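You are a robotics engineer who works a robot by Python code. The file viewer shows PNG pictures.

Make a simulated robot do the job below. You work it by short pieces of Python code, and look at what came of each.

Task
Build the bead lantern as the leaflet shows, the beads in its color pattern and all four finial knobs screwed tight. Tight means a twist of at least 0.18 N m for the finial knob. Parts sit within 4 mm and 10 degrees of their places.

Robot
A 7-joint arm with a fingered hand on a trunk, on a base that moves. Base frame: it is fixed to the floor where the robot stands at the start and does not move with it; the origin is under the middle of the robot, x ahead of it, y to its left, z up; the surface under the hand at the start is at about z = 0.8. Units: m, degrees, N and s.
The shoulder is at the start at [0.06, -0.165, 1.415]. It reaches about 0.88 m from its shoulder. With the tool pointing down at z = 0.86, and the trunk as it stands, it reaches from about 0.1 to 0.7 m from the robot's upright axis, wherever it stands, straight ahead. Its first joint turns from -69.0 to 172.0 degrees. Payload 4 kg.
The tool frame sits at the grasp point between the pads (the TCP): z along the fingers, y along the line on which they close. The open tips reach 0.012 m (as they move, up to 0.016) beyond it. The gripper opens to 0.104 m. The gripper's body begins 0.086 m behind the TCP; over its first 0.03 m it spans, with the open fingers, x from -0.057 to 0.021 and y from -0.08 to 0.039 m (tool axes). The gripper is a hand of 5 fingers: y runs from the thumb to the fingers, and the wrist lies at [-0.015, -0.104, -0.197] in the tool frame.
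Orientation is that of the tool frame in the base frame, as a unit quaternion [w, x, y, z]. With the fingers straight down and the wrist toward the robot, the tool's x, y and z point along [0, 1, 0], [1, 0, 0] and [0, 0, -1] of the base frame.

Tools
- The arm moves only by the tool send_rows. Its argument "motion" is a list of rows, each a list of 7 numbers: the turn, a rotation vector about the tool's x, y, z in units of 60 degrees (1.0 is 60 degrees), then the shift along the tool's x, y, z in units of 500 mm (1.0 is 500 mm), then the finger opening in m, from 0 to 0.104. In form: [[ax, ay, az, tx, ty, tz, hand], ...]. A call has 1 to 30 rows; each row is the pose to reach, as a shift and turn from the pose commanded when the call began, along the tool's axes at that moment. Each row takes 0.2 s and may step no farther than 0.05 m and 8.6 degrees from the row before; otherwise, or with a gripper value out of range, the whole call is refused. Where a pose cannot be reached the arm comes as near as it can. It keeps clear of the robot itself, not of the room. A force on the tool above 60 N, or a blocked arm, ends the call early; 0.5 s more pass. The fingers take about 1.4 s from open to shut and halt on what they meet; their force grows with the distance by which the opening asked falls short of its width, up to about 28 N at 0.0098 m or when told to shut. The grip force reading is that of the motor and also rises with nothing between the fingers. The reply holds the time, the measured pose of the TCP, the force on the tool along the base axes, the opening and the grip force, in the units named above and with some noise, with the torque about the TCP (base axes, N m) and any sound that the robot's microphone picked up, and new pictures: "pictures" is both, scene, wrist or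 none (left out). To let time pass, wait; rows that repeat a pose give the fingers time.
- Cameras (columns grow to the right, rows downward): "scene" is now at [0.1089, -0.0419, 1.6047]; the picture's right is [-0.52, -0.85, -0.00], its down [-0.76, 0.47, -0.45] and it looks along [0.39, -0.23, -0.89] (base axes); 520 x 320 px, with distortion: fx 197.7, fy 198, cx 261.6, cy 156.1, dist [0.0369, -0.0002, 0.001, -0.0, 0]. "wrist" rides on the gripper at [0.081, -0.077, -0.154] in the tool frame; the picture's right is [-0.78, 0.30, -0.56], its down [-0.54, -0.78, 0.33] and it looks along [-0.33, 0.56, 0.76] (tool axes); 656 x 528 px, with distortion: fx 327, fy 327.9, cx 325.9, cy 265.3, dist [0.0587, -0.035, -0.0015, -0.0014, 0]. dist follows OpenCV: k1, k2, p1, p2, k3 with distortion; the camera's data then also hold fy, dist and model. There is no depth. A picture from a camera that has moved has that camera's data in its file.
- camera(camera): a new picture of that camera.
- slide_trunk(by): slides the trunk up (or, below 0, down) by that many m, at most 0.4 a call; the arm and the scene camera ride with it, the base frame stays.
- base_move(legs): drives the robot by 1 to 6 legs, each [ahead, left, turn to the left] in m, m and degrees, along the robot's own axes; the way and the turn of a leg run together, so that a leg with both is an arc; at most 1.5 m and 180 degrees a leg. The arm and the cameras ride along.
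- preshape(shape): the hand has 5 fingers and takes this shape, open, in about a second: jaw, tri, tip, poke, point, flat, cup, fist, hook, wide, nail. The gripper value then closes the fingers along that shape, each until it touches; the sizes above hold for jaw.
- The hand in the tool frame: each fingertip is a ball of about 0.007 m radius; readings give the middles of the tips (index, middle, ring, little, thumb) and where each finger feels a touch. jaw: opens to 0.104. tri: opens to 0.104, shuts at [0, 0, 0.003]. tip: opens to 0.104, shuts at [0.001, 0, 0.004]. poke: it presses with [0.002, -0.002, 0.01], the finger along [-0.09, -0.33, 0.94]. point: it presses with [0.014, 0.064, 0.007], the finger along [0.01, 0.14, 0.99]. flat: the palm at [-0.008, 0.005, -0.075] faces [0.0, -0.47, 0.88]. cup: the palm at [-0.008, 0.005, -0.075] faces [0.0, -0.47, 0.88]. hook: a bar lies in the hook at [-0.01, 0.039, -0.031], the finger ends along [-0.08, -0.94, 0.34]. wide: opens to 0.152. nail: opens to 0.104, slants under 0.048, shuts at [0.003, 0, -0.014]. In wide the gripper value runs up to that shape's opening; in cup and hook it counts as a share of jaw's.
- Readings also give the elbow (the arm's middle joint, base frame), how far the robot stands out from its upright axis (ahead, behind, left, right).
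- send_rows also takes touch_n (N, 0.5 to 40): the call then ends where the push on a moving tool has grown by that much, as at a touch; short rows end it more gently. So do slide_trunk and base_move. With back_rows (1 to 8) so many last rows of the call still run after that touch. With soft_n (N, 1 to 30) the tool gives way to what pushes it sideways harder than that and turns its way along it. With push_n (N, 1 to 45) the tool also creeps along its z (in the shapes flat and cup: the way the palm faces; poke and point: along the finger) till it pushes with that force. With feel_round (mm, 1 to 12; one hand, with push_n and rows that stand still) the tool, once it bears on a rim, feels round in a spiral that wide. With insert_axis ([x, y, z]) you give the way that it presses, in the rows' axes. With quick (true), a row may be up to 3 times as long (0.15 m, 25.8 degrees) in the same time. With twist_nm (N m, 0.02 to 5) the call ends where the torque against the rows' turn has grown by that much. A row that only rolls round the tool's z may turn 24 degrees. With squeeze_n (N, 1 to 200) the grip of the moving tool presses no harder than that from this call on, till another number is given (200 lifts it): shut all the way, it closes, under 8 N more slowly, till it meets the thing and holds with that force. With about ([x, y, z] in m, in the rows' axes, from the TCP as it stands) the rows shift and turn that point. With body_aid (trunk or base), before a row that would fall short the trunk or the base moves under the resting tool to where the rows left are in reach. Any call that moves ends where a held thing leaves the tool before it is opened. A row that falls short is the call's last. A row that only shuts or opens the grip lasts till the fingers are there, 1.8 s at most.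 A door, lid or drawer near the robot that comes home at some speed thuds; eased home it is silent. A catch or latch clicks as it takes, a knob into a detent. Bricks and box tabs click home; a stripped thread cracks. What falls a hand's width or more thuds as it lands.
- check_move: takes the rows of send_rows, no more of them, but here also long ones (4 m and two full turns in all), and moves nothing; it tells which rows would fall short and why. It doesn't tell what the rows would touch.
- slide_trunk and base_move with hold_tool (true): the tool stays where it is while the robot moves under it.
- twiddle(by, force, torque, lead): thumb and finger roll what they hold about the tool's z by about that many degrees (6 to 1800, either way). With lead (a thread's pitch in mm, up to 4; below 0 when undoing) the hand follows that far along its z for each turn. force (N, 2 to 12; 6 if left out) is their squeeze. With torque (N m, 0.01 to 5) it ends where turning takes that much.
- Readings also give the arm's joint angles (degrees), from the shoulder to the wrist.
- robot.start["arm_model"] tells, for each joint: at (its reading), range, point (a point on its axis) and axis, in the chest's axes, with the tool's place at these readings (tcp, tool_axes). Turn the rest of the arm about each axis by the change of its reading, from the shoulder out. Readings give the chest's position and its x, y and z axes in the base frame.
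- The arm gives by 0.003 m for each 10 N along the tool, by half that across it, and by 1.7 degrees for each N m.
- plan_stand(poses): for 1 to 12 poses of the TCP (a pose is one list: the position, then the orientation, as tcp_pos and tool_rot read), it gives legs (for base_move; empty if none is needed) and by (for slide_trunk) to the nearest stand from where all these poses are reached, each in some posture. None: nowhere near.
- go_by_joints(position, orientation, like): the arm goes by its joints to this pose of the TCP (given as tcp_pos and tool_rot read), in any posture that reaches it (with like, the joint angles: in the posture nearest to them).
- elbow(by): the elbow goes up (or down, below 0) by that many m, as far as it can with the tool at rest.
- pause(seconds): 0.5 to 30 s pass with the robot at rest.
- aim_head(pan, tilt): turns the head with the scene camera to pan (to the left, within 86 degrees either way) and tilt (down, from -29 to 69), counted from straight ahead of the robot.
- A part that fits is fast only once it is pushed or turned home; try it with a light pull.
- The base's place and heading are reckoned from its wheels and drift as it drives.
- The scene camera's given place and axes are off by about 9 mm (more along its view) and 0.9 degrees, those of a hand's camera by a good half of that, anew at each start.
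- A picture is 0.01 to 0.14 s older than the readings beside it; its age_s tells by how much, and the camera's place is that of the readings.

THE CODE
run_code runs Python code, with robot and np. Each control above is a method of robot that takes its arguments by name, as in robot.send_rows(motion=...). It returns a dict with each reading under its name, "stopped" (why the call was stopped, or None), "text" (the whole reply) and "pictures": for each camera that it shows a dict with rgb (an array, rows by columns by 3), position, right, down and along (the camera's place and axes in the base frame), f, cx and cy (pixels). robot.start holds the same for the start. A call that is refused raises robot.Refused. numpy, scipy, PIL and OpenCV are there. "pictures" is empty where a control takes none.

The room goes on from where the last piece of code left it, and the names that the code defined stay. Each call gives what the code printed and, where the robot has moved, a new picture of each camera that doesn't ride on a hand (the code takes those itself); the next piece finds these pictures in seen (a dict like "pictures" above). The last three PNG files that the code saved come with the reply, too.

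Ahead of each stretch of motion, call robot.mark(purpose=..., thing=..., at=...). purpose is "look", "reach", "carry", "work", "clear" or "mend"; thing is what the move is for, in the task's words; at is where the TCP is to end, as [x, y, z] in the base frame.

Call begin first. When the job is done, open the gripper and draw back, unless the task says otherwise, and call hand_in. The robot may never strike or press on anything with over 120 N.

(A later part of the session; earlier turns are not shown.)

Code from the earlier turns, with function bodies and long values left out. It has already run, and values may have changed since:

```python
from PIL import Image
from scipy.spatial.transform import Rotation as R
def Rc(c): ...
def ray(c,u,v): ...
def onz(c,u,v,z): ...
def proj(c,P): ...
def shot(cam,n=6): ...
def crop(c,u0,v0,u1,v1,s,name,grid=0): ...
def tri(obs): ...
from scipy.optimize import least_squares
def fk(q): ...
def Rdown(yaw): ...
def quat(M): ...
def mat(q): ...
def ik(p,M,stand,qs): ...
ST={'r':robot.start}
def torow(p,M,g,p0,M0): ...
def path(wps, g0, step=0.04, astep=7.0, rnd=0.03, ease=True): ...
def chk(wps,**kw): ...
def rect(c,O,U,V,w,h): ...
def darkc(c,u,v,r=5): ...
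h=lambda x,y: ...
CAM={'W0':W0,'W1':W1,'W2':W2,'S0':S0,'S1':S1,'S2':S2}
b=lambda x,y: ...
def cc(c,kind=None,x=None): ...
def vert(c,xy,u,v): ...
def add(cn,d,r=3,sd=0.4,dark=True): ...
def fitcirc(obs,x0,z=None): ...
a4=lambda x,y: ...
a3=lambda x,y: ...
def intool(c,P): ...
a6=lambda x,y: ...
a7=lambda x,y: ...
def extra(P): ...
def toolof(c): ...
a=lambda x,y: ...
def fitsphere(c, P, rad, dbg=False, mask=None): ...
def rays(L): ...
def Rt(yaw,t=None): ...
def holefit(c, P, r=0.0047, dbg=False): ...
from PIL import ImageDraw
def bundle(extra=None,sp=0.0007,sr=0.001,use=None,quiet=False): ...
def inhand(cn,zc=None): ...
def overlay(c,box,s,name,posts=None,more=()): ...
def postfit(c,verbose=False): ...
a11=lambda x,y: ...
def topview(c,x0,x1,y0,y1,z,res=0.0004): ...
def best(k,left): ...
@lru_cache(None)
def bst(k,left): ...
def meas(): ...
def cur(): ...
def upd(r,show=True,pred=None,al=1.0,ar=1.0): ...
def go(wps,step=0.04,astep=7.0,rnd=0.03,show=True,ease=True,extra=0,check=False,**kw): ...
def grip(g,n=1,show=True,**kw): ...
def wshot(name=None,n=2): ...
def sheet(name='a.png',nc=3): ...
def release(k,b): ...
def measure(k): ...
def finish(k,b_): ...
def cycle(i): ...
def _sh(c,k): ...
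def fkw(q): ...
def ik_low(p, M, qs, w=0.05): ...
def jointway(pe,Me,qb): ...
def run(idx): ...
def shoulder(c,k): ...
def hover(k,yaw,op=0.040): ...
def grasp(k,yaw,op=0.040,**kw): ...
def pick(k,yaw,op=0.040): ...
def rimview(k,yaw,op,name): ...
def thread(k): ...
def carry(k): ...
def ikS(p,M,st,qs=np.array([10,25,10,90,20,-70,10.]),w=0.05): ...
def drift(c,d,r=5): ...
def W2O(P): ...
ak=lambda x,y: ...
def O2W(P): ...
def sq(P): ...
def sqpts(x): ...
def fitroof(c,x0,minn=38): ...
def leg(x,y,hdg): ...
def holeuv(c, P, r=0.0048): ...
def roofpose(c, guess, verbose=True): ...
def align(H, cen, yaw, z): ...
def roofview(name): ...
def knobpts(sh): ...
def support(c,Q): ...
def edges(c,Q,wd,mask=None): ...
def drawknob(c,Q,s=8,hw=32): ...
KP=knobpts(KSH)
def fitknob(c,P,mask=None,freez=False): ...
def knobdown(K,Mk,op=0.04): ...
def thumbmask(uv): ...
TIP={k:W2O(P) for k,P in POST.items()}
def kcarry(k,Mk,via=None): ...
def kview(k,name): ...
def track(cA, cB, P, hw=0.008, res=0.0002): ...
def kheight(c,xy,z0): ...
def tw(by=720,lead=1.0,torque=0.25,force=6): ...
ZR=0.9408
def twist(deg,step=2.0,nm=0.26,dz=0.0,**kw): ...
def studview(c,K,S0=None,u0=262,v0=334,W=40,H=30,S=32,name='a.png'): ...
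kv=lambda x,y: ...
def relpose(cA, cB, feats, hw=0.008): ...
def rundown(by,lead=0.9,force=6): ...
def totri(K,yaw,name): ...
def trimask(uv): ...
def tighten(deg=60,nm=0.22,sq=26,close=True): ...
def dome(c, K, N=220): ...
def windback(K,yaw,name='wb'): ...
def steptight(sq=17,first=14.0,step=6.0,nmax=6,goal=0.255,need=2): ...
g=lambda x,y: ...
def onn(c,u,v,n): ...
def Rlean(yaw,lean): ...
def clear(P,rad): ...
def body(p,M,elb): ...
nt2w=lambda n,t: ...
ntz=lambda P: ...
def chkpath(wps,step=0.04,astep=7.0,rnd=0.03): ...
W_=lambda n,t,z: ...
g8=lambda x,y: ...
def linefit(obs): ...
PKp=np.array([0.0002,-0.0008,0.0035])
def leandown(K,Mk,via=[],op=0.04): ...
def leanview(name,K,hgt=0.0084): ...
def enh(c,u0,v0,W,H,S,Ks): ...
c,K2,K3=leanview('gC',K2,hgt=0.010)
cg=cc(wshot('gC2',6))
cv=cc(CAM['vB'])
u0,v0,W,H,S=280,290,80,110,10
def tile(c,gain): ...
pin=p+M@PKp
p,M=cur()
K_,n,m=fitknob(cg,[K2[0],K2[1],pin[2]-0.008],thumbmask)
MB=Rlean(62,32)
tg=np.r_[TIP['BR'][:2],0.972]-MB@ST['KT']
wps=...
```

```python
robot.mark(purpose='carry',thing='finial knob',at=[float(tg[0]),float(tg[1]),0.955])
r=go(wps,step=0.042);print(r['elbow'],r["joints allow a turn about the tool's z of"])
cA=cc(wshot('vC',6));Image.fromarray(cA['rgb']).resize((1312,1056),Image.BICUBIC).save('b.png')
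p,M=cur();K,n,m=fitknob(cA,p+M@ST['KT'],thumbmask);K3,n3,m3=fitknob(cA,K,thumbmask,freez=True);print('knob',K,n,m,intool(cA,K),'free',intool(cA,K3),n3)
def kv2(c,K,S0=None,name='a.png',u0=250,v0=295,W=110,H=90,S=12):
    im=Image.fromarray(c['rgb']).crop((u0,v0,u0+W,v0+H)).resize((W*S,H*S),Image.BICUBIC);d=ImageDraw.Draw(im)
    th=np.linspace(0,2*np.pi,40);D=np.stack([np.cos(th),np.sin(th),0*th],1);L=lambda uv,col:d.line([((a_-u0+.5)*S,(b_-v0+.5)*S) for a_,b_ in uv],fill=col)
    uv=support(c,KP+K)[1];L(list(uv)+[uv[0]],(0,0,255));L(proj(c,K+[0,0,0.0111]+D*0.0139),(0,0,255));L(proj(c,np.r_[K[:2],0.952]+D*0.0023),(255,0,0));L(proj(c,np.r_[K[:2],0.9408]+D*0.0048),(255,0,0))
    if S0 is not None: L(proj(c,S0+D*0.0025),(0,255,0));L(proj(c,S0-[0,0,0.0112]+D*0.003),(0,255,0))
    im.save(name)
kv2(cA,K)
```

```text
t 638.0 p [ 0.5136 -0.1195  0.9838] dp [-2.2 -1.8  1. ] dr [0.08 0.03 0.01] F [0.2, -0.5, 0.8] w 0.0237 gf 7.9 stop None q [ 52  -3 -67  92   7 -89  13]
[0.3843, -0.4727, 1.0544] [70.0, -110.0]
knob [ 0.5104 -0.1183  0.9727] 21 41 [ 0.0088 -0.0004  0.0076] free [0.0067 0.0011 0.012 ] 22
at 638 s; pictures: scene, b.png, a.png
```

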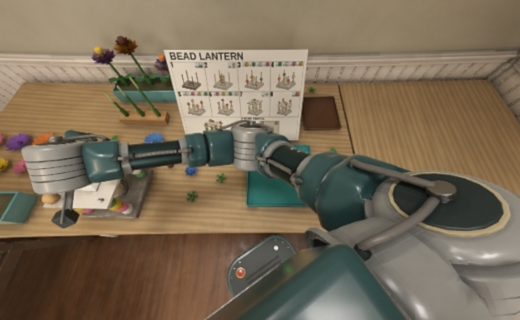

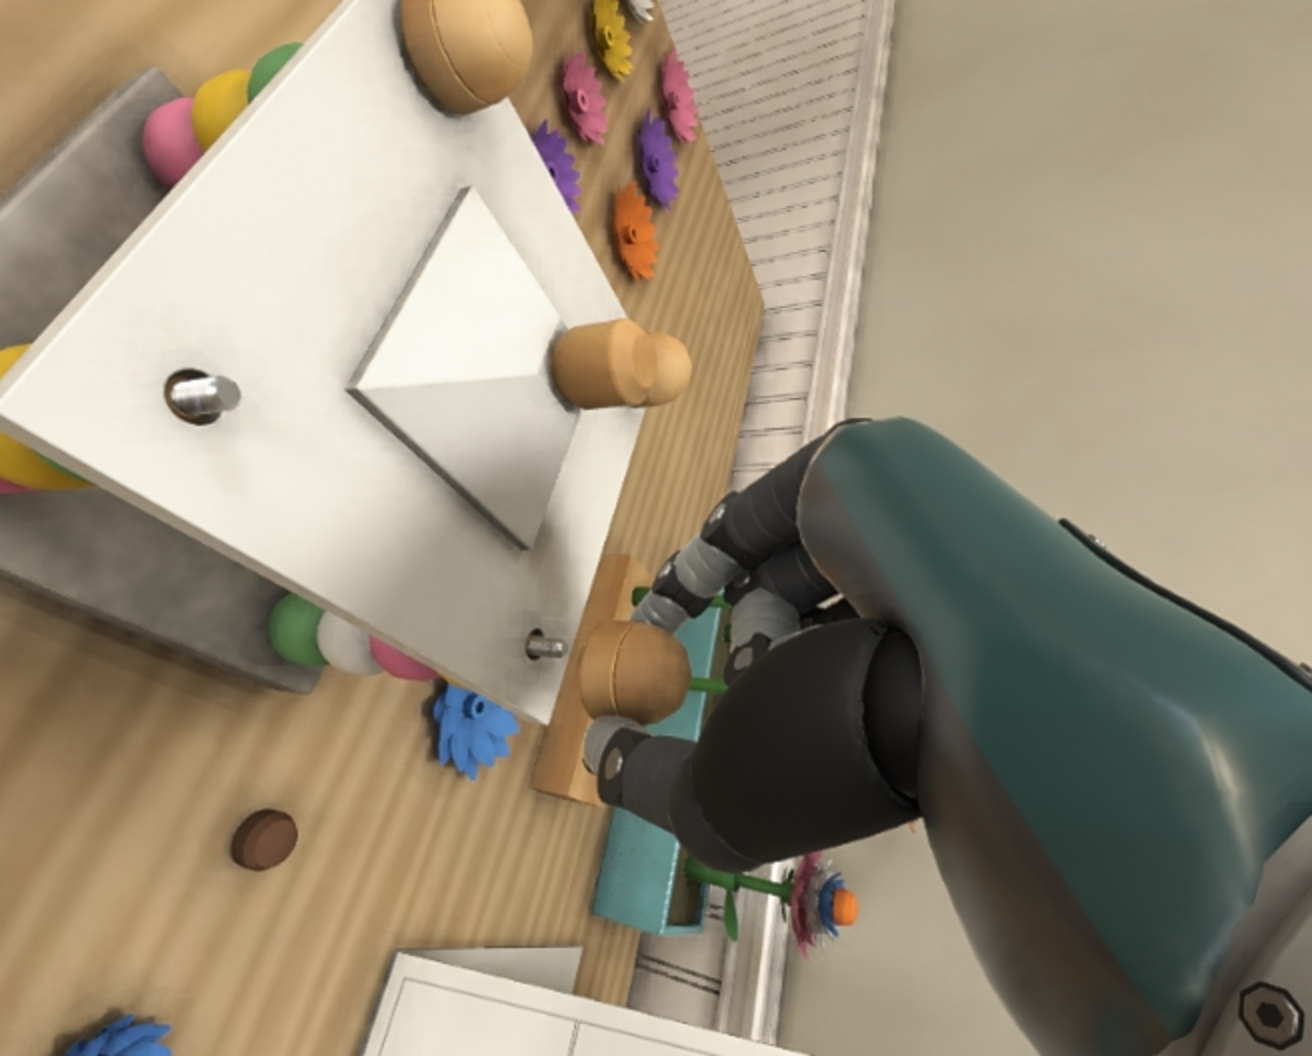

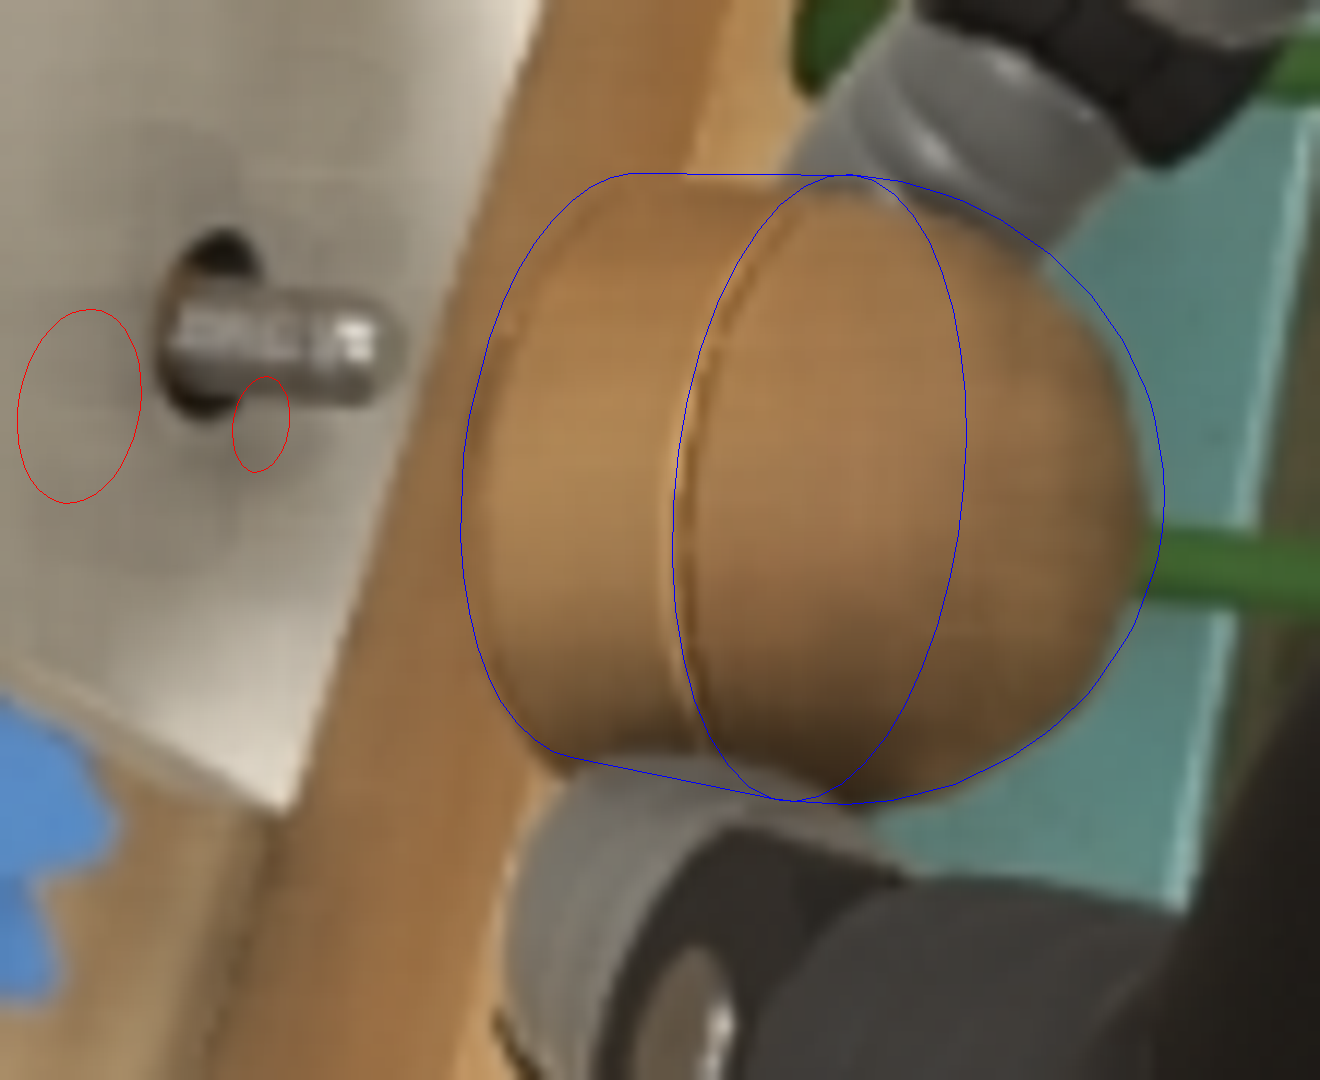

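```python
for z in (0.948,0.950,0.952,0.954):
    a_=onz(cA,*kv(372,350),z);b_=onz(cA,*h(227,394),z);h1=onz(cA,*kv(213,325),z-0.0112);h2=onz(cA,*h(194,396),z-0.0112)
    c1=onz(cA,*kv(293,806),z-0.0112);c2=onz(cA,*h(0,408),z-0.0112)
    print(z,'BR',a_[:2],'FR',b_[:2],'span',round(np.linalg.norm(a_-b_),4),'holes',h1[:2],h2[:2],round(np.linalg.norm(h1-h2),4),'edge',round(np.linalg.norm(c1-c2),4))
c3=cc(CAM['t3']);print('edge earlier',np.linalg.norm(onz(c3,*h(25,768),ZR)-onz(c3,*h(601,676),ZR)))
crop(cA,70,170,140,225,16,'b.png')
# held knob: cylinder + ellipsoid dome, with tilt
sil=[(520,340),(485,430),(470,520),(480,640),(520,730),(560,775),(690,188),(780,195),(900,212),(980,243),(1040,280),(1100,345),(1130,430),(1147,520),(1132,600),(1090,690),(1030,750),(950,793),(880,808)]
seam=[(800,205),(760,255),(725,320),(700,400),(688,500),(686,600),(695,690),(708,745)]
from scipy.spatial import ConvexHull
def kmodel(r_,hb,hd):
    th=np.linspace(0,2*np.pi,72,endpoint=False);D=np.stack([np.cos(th),np.sin(th),0*th],1)
    return np.vstack([D*r_]+[D*r_*np.cos(a)+[0,0,hb+hd*np.sin(a)] for a in np.linspace(0,np.pi/2,16)]),D*r_+[0,0,hb]
def kres(c,K,tl,dims,sil,seam):
    P,S_=kmodel(*dims);Rm=R.from_rotvec([tl[0],tl[1],0]).as_matrix();uv=proj(c,P@Rm.T+K);H_=ConvexHull(uv).equations
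    r1=[(H_[:,:2]@q+H_[:,2]).max() for q in sil];us=proj(c,S_@Rm.T+K);H2=ConvexHull(us).equations
    return np.r_[r1,[(H2[:,:2]@q+H2[:,2]).max() for q in seam]]
SIL=[np.array(kv(*q)) for q in sil];SEAM=[np.array(kv(*q)) for q in seam];p,M=cur()
for yT in (-0.001,0.0,0.001):
    def f(x):
        ax=M.T@(x[:3]+R.from_rotvec([x[3],x[4],0]).apply([0,0,0.008])-p)
        return np.r_[kres(cA,x[:3],x[3:5],x[5:8],SIL,SEAM),(ax[1]-yT)/0.00002,x[3:5]/0.2]
    s_=least_squares(f,np.r_[K,0,0,0.0135,0.011,0.0145],x_scale=0.001,loss='soft_l1',f_scale=0.4);x=s_.x
    print(yT,'K',x[:3],'tool',np.round(M.T@(x[:3]-p)*1000,1),'axis pt',np.round(M.T@(x[:3]+[0,0,0.008]-p)*1000,1),'tilt',np.degrees(x[3:5]).round(1),'dims',(x[5:]*1000).round(2),'rms',np.sqrt(np.mean(s_.fun[:-3]**2)).round(2))
```

```text
0.948 BR [ 0.5249 -0.1144] FR [ 0.4135 -0.0743] span 0.1184 holes [ 0.5258 -0.1138] [ 0.4139 -0.0734] 0.1189 edge 0.1592
0.95 BR [ 0.522  -0.1143] FR [ 0.4124 -0.075 ] span 0.1165 holes [ 0.5231 -0.1138] [ 0.413 -0.074] 0.1171 edge 0.1568
0.952 BR [ 0.5191 -0.1143] FR [ 0.4113 -0.0756] span 0.1145 holes [ 0.5205 -0.1138] [ 0.412  -0.0746] 0.1153 edge 0.1544
0.954 BR [ 0.5162 -0.1143] FR [ 0.4103 -0.0762] span 0.1126 holes [ 0.5178 -0.1138] [ 0.411  -0.0752] 0.1136 edge 0.152
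edge earlier 0.15584877583650794
-0.001 K [ 0.5103 -0.1191  0.9732] tool [ 8.3 -1.2  7.3] axis pt [ 4.  -1.2  0.5] tilt [-0.   2.7] dims [13.58 10.13 15.01] rms 0.3
0.0 K [ 0.5126 -0.1192  0.9719] tool [ 7.3 -0.2  9.5] axis pt [ 3.  -0.2  2.7] tilt [-0.   2.7] dims [13.78 10.27 15.23] rms 0.3
0.001 K [ 0.5149 -0.1193  0.9705] tool [ 6.2  0.8 11.8] axis pt [2.  0.8 5. ] tilt [-0.   2.7] dims [13.97 10.41 15.44] rms 0.3
at 638 s; pictures: b.png
```

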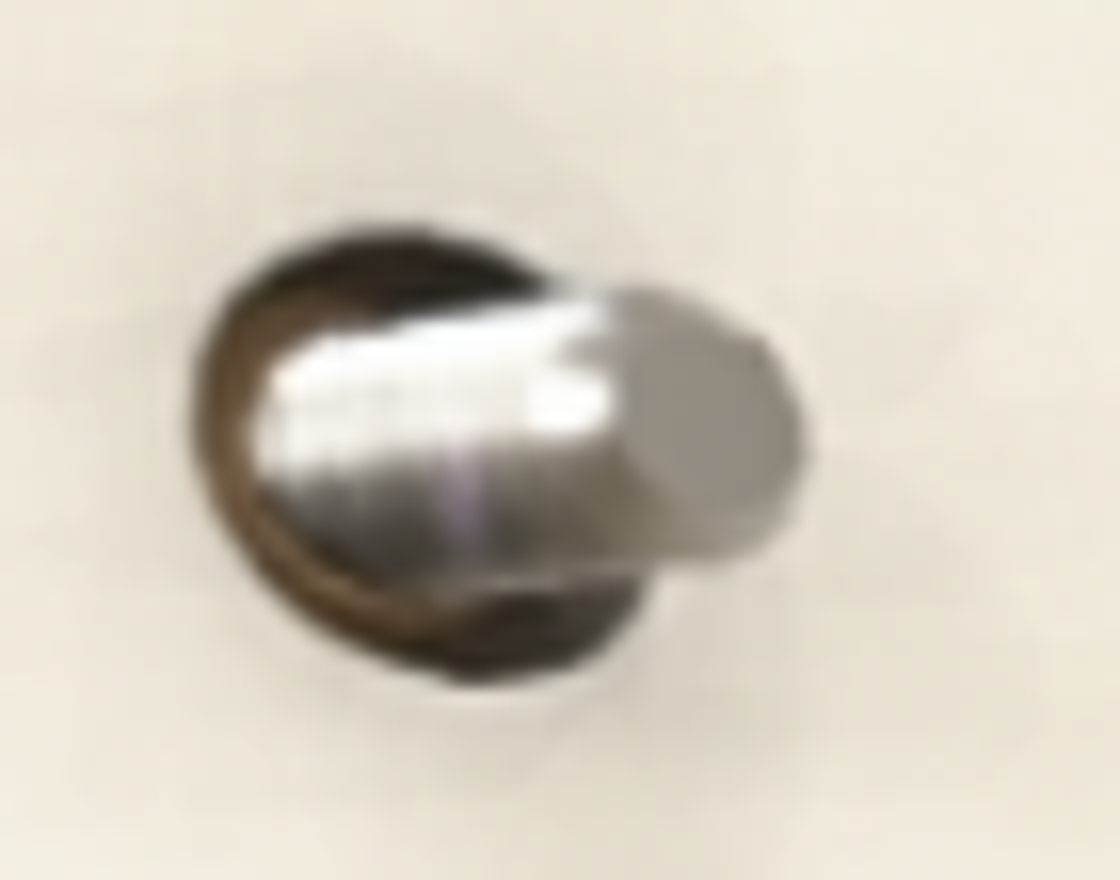

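```python
p,M=cur();K=np.array([0.5121,-0.1192,0.9722]);ST['KT']=M.T@(K-p);S0=np.array([0.5208,-0.1143,0.951])
KP0=KP.copy();KP=kmodel(0.01373,0.0103,0.0152)[0]
tg=S0+[0,0,0.0045]-MB@ST['KT']
go([(tg+[0,0,0.006],MB,0),(tg,MB,0)],step=0.008,rnd=0.003)
cB=cc(wshot('vC2',6));p,M=cur();K2=p+M@ST['KT']
F=[onz(cA,*h(348,389),0.9398),onz(cA,*h(527,548),0.9398),onz(cA,*h(468,188),0.9398),onz(cA,*h(194,396),0.9398),onz(cA,*h(547,722),0.9398),onz(cA,*h(264,838),0.808)]
d=relpose(cA,cB,F,hw=0.006);print('stud - knob',(S0+d-K2)*1000)
kv2(cB,K2,S0+d)
Image.fromarray(cB['rgb']).resize((1312,1056),Image.BICUBIC).save('b.png')
```

```text
t 639.8 p [ 0.523  -0.1147  0.9666] dp [ 2.1 -0.1 -1.5] dr [-0.03  0.16  0.01] F [0.1, -0.5, 0.6] w 0.0256 gf 7.6 stop None q [ 57  -1 -74  89  12 -84  19]
[ 0.442 -0.061  0.94 ] [-2.  -0.4] 0.99
[ 0.512 -0.085  0.94 ] [-1.4 -0.6] 0.98
[0.468 0.009 0.94 ] [-1.8 -0.1] 0.98
[ 0.412 -0.074  0.94 ] [-2.2 -0.4] 0.98
[ 0.533 -0.139  0.94 ] [-1.6 -0.8] 0.97
[ 0.536 -0.199  0.808] [-2.  -0.8] 0.97
shift [-2.4622 -0.6865  0.5698] turn [ 0.0239 -0.0667 -0.0607] res [-0.02 -0.06 -0.23 -0.15  0.06 -0.06  0.06  0.1   0.01  0.08  0.03  0.05]
stud - knob [-3.1714 -0.6453 -3.4069]
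at 640 s; pictures: scene, a.png, b.png
```

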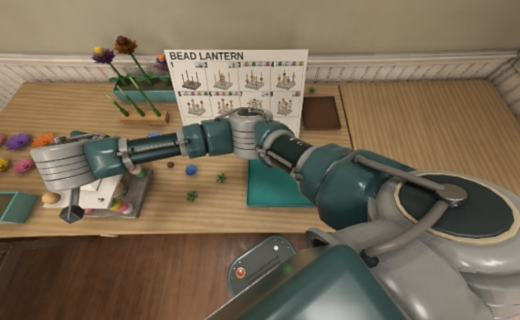

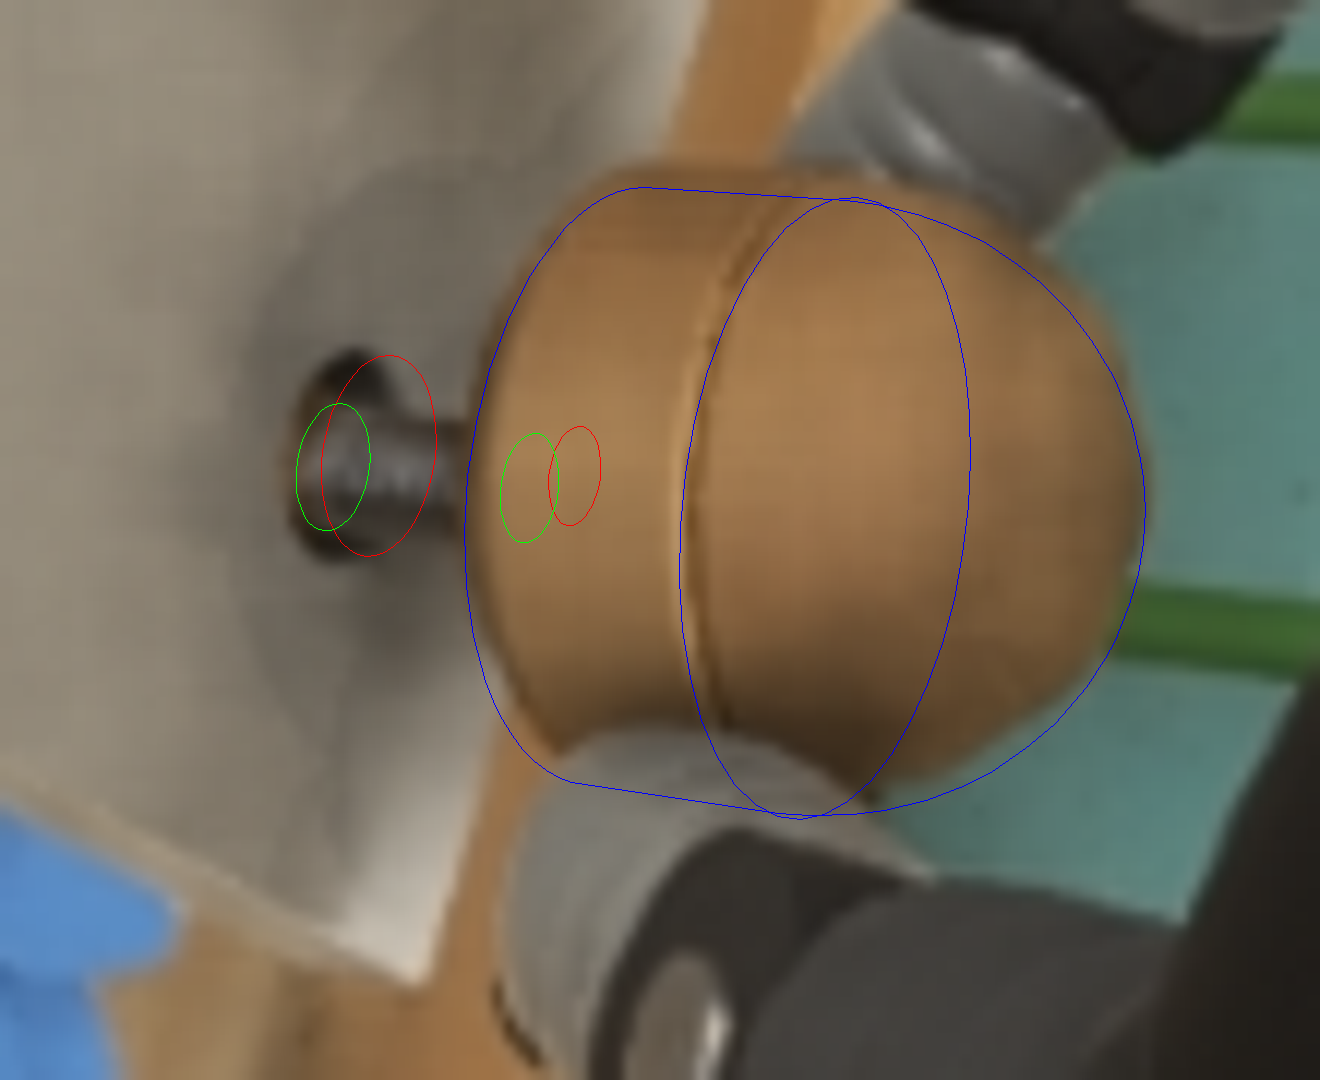

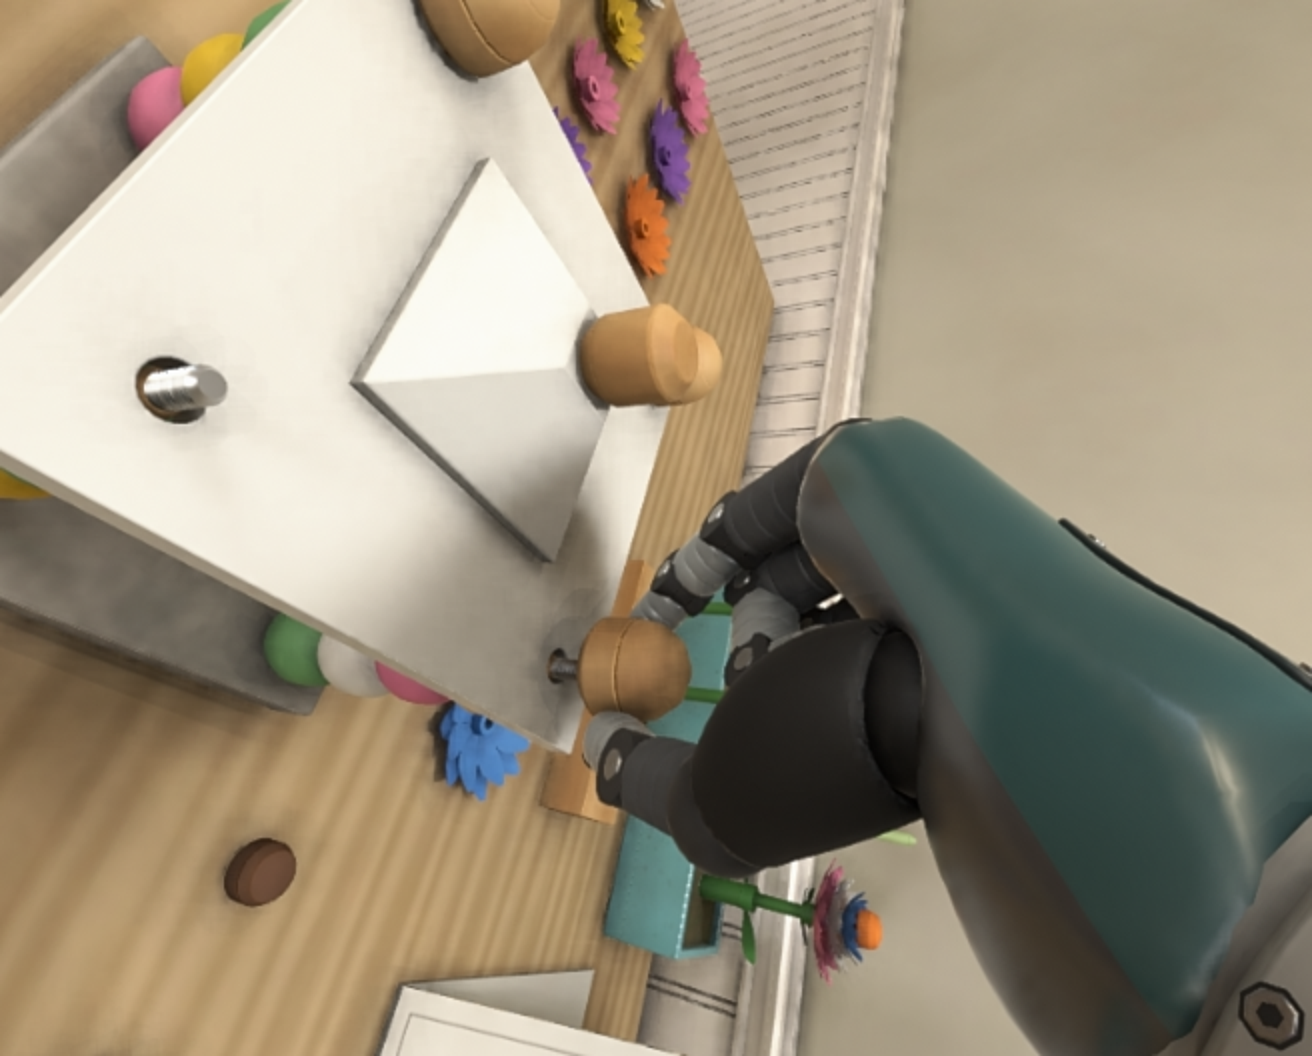

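```python
def setdown(off,zend,Mk):
    p,M=cur();q1=p+off+[0,0,-0.001];q2=p+off;q2[2]=zend;n=int(np.ceil((q1[2]-zend)/0.0013))
    rows=path([(q1,Mk,0)],0,step=0.002,ease=False)+[torow(q1+(q2-q1)*t_,Mk,0,p,M) for t_ in np.linspace(0,1,n+1)[1:]]
    r=robot.send_rows(motion=[[float(v) for v in row] for row in rows],touch_n=2.0);upd(r,pred=(q2,Mk),al=1.0,ar=0.35);return r
p,M=cur();r=setdown(np.array([-0.003,-0.001,0]),p[2]-0.0135,MB)
cB=cc(wshot('vC3',6));p,M=cur();K2=p+M@ST['KT']
d=relpose(cA,cB,F,hw=0.006);print('stud - knob',(S0+d-K2)*1000)
kv2(cB,K2,S0+d)
```

```text
t 641.3 p [ 0.52   -0.1153  0.9644] dp [-0.   0.4 11.3] dr [-0.02  0.13 -0.05] F [0.8, 0.9, 1.5] w 0.0256 gf 8.4 stop stopped in row 5: the force on the tool changed by as much as was aske q [ 56  -1 -74  89  12 -84  19]
[ 0.442 -0.061  0.94 ] [-1.4 -0.6] 0.99
[ 0.512 -0.085  0.94 ] [-1.  -0.8] 0.97
[0.468 0.009 0.94 ] [-1.2 -0.5] 0.99
[ 0.412 -0.074  0.94 ] [-1.2 -0.4] 0.98
[ 0.533 -0.139  0.94 ] [-1.8 -0.4] 0.95
[ 0.536 -0.199  0.808] [-1.2 -0.6] 0.99
shift [-1.2246 -0.5171 -0.0779] turn [-0.0057 -0.0219 -0.056 ] res [ 0.35 -0.1  -0.25 -0.55 -0.03  0.15 -0.16  0.11  0.39  0.13 -0.1  -0.08]
stud - knob [ 1.0663  0.1575 -1.8585]
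at 641 s; pictures: scene, a.png
```

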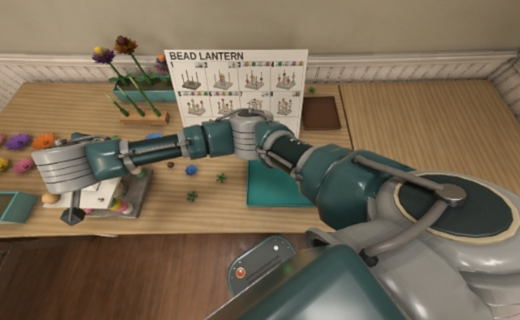

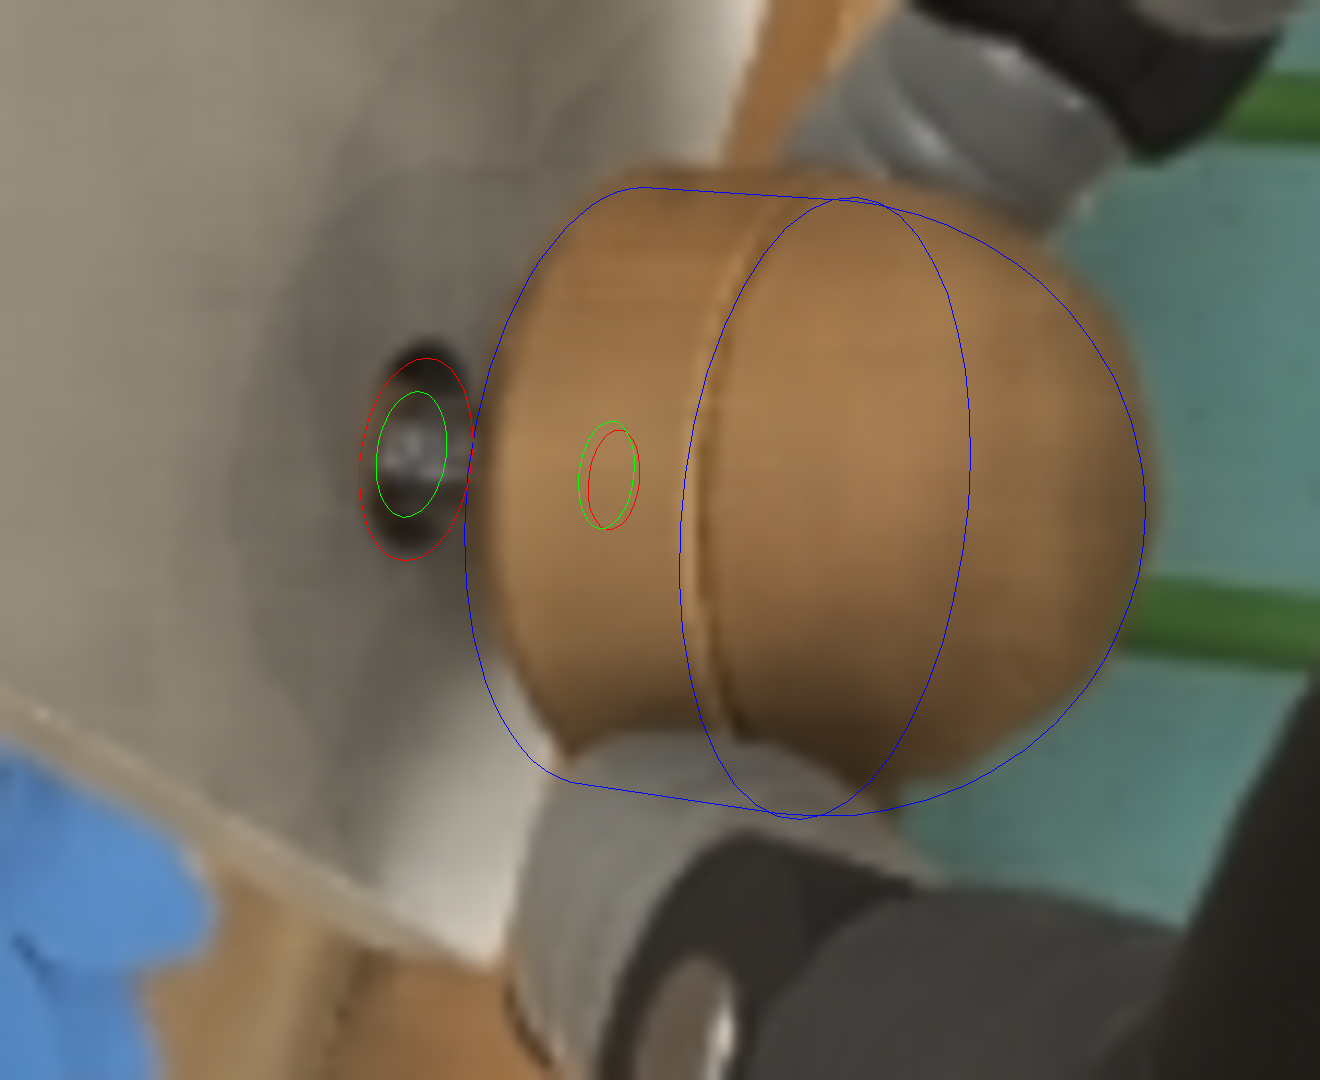

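```python
sil=[(640,165),(575,225),(530,300),(500,400),(490,500),(500,610),(530,690),(570,750),(720,170),(790,172),(900,180),(980,205),(1050,245),(1110,310),(1145,400),(1162,490),(1148,575),(1120,635),(1060,705),(980,762),(910,790)]
seam=[(800,195),(750,260),(722,340),(706,440),(704,560),(714,660),(735,735)]
SIL=[np.array(kv(*q)) for q in sil];SEAM=[np.array(kv(*q)) for q in seam];p,M=cur();St=S0+d
for tw_ in (0.2,0.01):
  for dz in (0,-0.0007):
    def f(x): return np.r_[kres(cB,np.r_[x[:2],St[2]+dz],x[2:4],x[4:7],SIL,SEAM),x[2:4]/tw_]
    s_=least_squares(f,np.r_[K2[:2],0,0,0.0137,0.0103,0.0152],x_scale=0.001,loss='soft_l1',f_scale=0.4);x=s_.x;Kx=np.r_[x[:2],St[2]+dz]
    print(tw_,dz,'stud-knob',((St-Kx)*1000).round(1),'tool',np.round(M.T@(Kx-p)*1000,1),'tilt',np.degrees(x[2:4]).round(1),'dims',(x[4:]*1000).round(2),'rms',np.sqrt(np.mean(s_.fun[:-2]**2)).round(2))
print(ST['r']['fingertips'],ST['r'].get('touch'))
```

```text
0.2 0 stud-knob [-3.7 -0.6  0. ] tool [ 5.1  2.5 12.6] tilt [-1.6  1.6] dims [14.23 10.59 15.19] rms 0.23
0.2 -0.0007 stud-knob [-4.9 -0.6  0.7] tool [ 4.6  3.  13.8] tilt [-1.6  1.6] dims [14.33 10.66 15.29] rms 0.23
0.01 0 stud-knob [-4.1 -0.9  0. ] tool [ 4.9  3.  12.8] tilt [-0.1  0. ] dims [14.2  10.77 14.91] rms 0.3
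0.01 -0.0007 stud-knob [-5.3 -0.8  0.7] tool [ 4.4  3.5 13.9] tilt [-0.1  0. ] dims [14.29 10.85 15.01] rms 0.3
[[0.0006, 0.0185, 0.0037], [-0.0096, -0.0031, -0.0581], [-0.0251, -0.0037, -0.0661], [-0.0369, -0.0052, -0.0706], [0.0016, -0.0188, 0.0019]] [[0.0012, 0.0135, 0.0032], None, None, None, [0.0017, -0.0125, 0.0008]]
at 641 s; pictures: none, as the robot has not moved
```

```python
crop(cA,190,0,280,70,14,'a.png')
g_=np.clip((cB['rgb'][300:370,275:335].astype(float)/160)**0.7*255,0,255).astype(np.uint8);Image.fromarray(g_).resize((60*16,70*16),Image.BICUBIC).save('b.png')
```

```text
at 641 s; pictures: a.png, b.png
```

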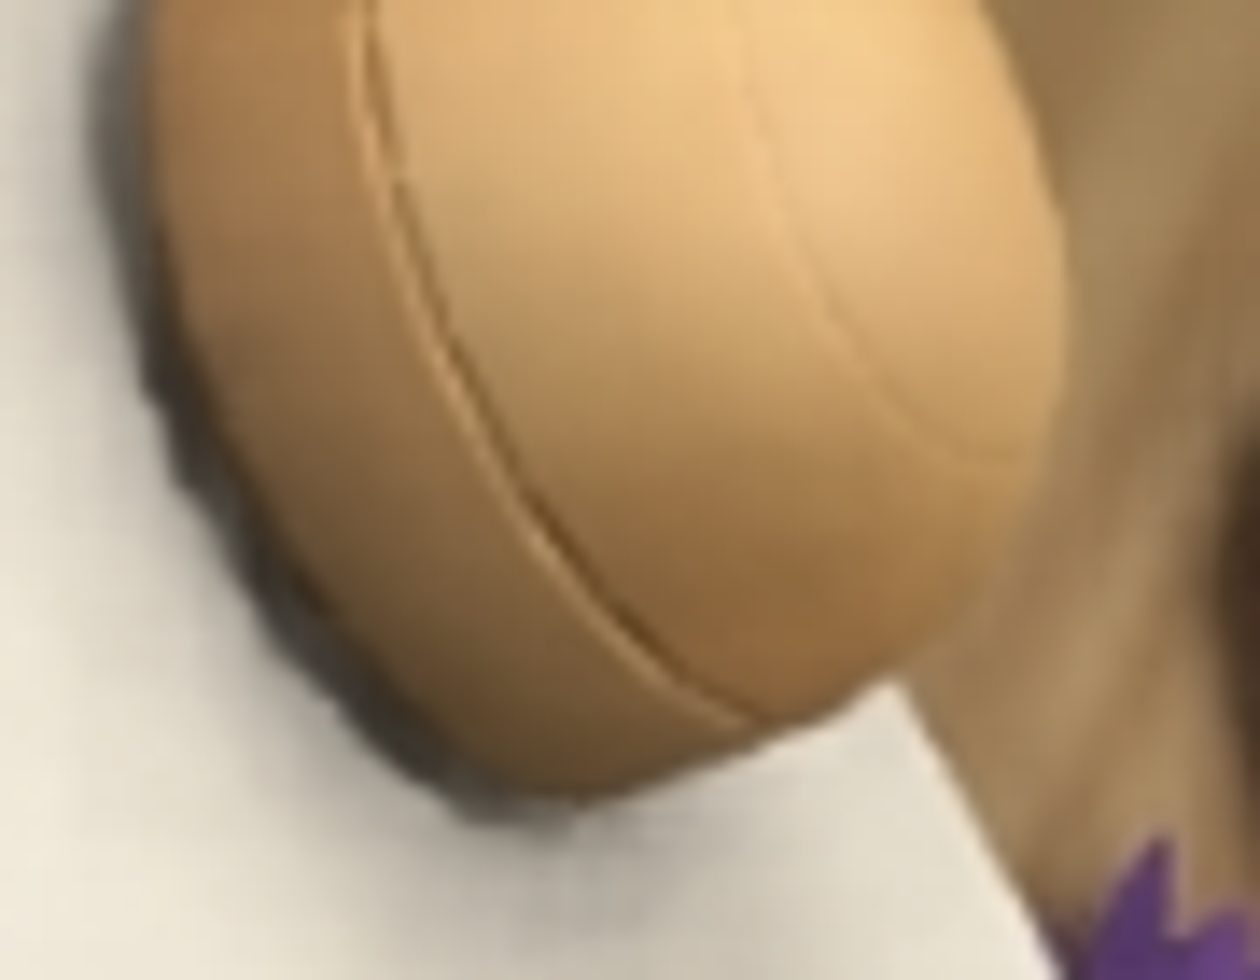

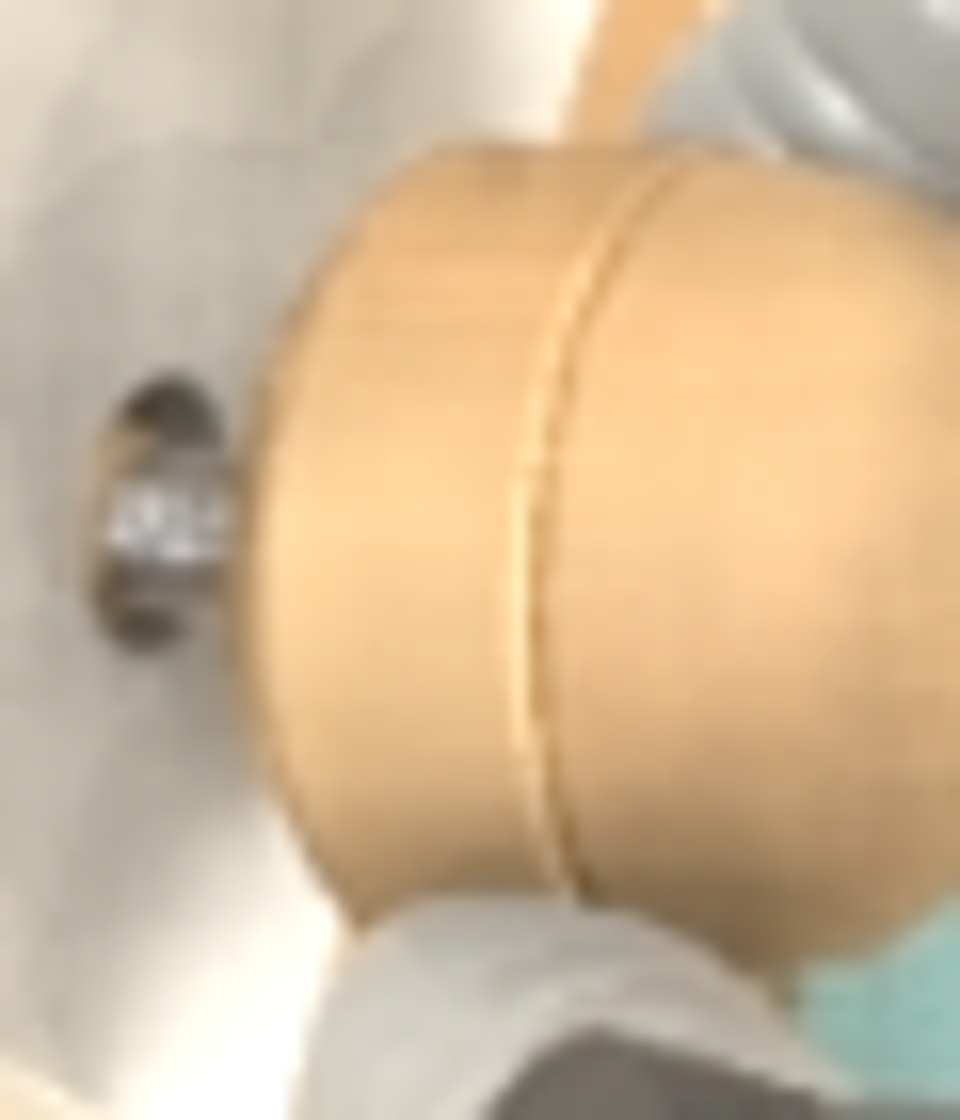

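```python
k14=lambda x,y:np.array([190+x/14-.5,y/14-.5])
silB=[k14(*q) for q in [(147,100),(160,240),(205,390),(270,515),(350,630),(440,740),(520,795),(590,803),(680,778),(780,735),(880,680),(960,610),(1020,510),(1060,380),(1065,260),(1030,120),(985,15)]]
seamB=[k14(*q) for q in [(372,30),(398,185),(450,345),(530,495),(620,615),(700,690),(765,722)]]
FRs=onz(cA,70+712/16-.5,170+425/16-.5,0.951);BRs=onz(cA,*kv(372,350),0.951);e=BRs-FRs;print(FRs,BRs,np.linalg.norm(e));FLs=FRs+np.array([-e[1],e[0],0]);print('FL',FLs)
def f(x): return np.r_[kres(cA,x[:3],[0,0],x[3:6],silB,seamB),(x[:2]-FLs[:2])/0.001]
s_=least_squares(f,np.r_[FLs[:2],0.94,0.0137,0.0103,0.0152],x_scale=0.001,loss='soft_l1',f_scale=0.4);x=s_.x
print('B',x[:3],(x[:2]-FLs[:2])*1000,'dims',(x[3:]*1000).round(2),'rms',np.sqrt(np.mean(s_.fun[:-2]**2)).round(2),'roof',0.951-0.0112)
```

```text
[ 0.4121 -0.0749  0.951 ] [ 0.5205 -0.1143  0.951 ] 0.11541695044978752
FL [0.4514 0.0335 0.951 ]
B [0.4506 0.0339 0.943 ] [-0.7885  0.3152] dims [13.54 10.36 14.69] rms 0.27 roof 0.9398
at 641 s; pictures: none, as the robot has not moved
```

```python
def slidein(off,n=5,pn=2.5):
    p,M=cur();d_=M.T@off;ax=[float(v) for v in M.T@[0,0,-1]]
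    rows=[[0,0,0,*[float(v) for v in d_*min(1,(i+1)/(n-2))/0.5],0.0] for i in range(n)]
    r=robot.send_rows(motion=rows,push_n=pn,insert_axis=ax);upd(r,pred=(p+off,M),al=1.0,ar=0.35);return r
try:
    r=slidein(np.array([-0.0018,-0.0007,0]))
except robot.Refused as e_: print('refused',e_)
cB=cc(wshot('vC4',6));p,M=cur();K2=p+M@ST['KT']
d=relpose(cA,cB,F,hw=0.006);print('stud - knob',(S0+d-K2)*1000)
kv2(cB,K2,S0+d)
```

```text
t 642.5 p [ 0.519  -0.1163  0.964 ] dp [ 0.7 -0.2 -0.3] dr [ 0.02 -0.05  0.03] F [0.2, 0.2, 1.1] w 0.0256 gf 8.2 stop None q [ 56  -1 -74  90  11 -84  19]
[ 0.442 -0.061  0.94 ] [-1.2 -0.6] 0.99
[ 0.512 -0.085  0.94 ] [-0.8 -0.8] 0.98
[0.468 0.009 0.94 ] [-1.  -0.7] 0.98
[ 0.412 -0.074  0.94 ] [-1.  -0.4] 0.98
[ 0.533 -0.139  0.94 ] [-2.6 -0.4] 0.94
[ 0.536 -0.199  0.808] [-1.  -0.6] 0.98
shift [-0.9789 -0.5554 -0.2099] turn [-0.0044 -0.0591 -0.1132] res [ 0.28 -0.03 -0.35 -0.47  0.01  0.1  -0.15  0.1   1.13  0.05 -0.13 -0.06]
stud - knob [ 2.3789  1.0638 -1.6537]
at 642 s; pictures: scene, a.png
```

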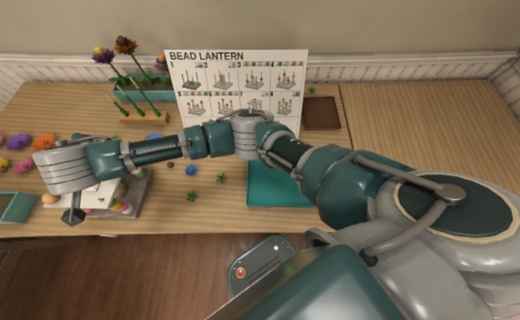

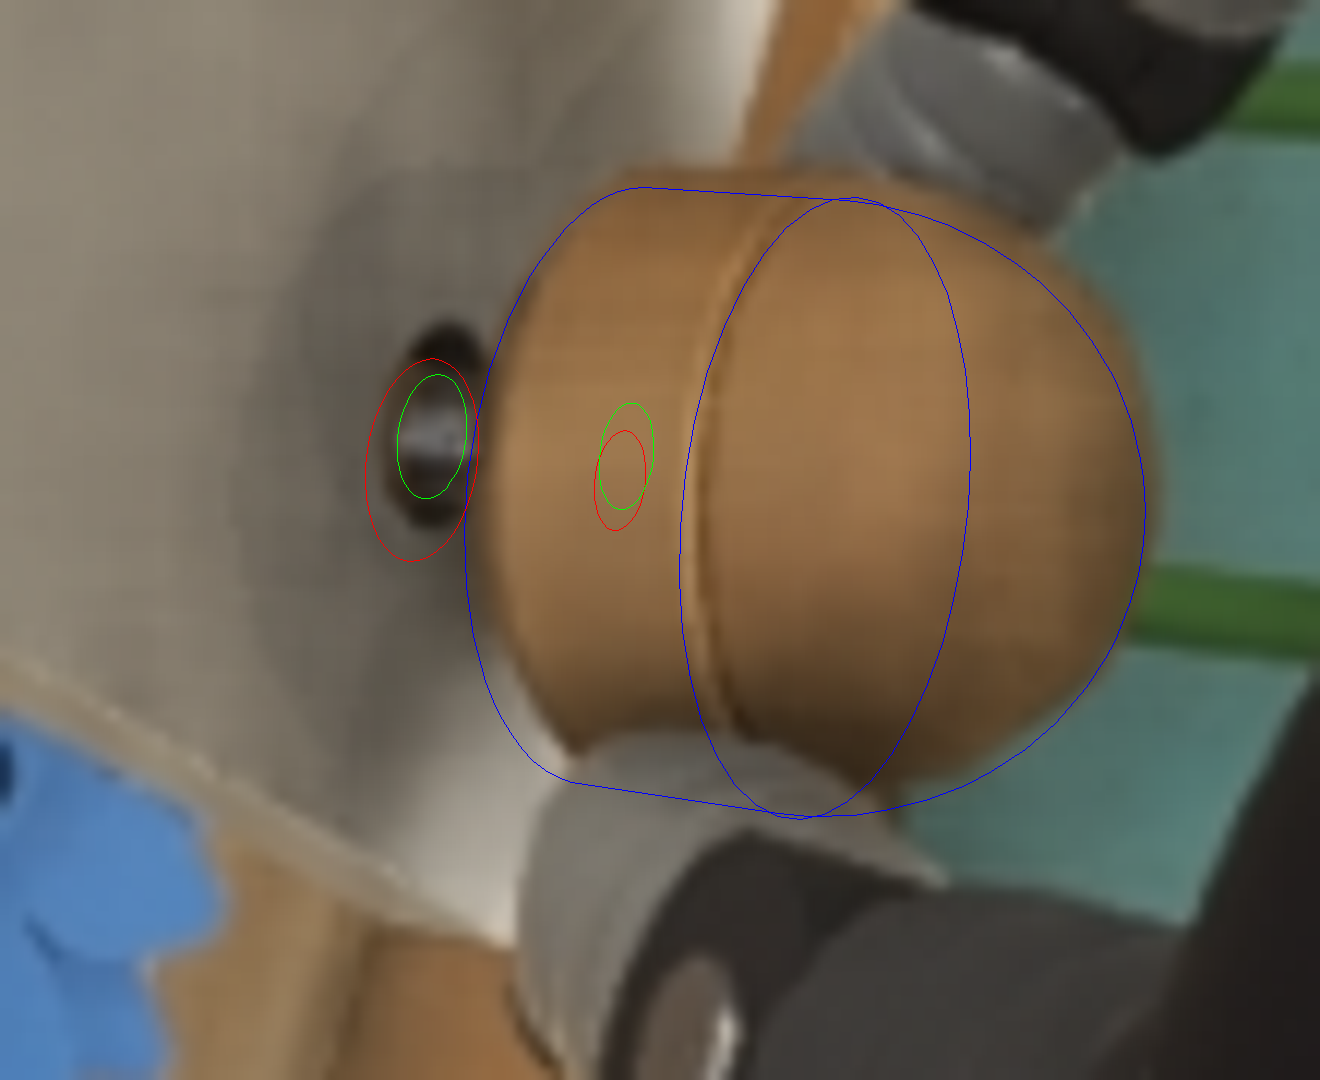

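```python
def big(c,u0,v0,W,H,S,gain=1.0,gam=0.7):
    g_=np.clip((c['rgb'][v0:v0+H,u0:u0+W].astype(float)*gain/255)**gam*255,0,255).astype(np.uint8);return np.array(Image.fromarray(g_).resize((W*S,H*S),Image.BICUBIC))
Image.fromarray(np.hstack([big(CAM['dC'],330,92,60,62,14,2.0),big(CAM['gC2'],330,92,60,62,14,2.0)])).save('a.png')
Image.fromarray(np.hstack([big(CAM[k],280,300,72,72,6,gn,0.8) for k,gn in [('dC2',2.2),('gC2',2.2),('vC',1.3),('vC2',1.3)]])).save('b.png')
Image.fromarray(np.hstack([big(CAM['vC2'],200,0,85,50,10,1.0,0.8),big(CAM['vC4'],200,0,85,50,10,1.0,0.8)])).save('c.png')
```

```text
at 642 s; pictures: a.png, b.png, c.png
```

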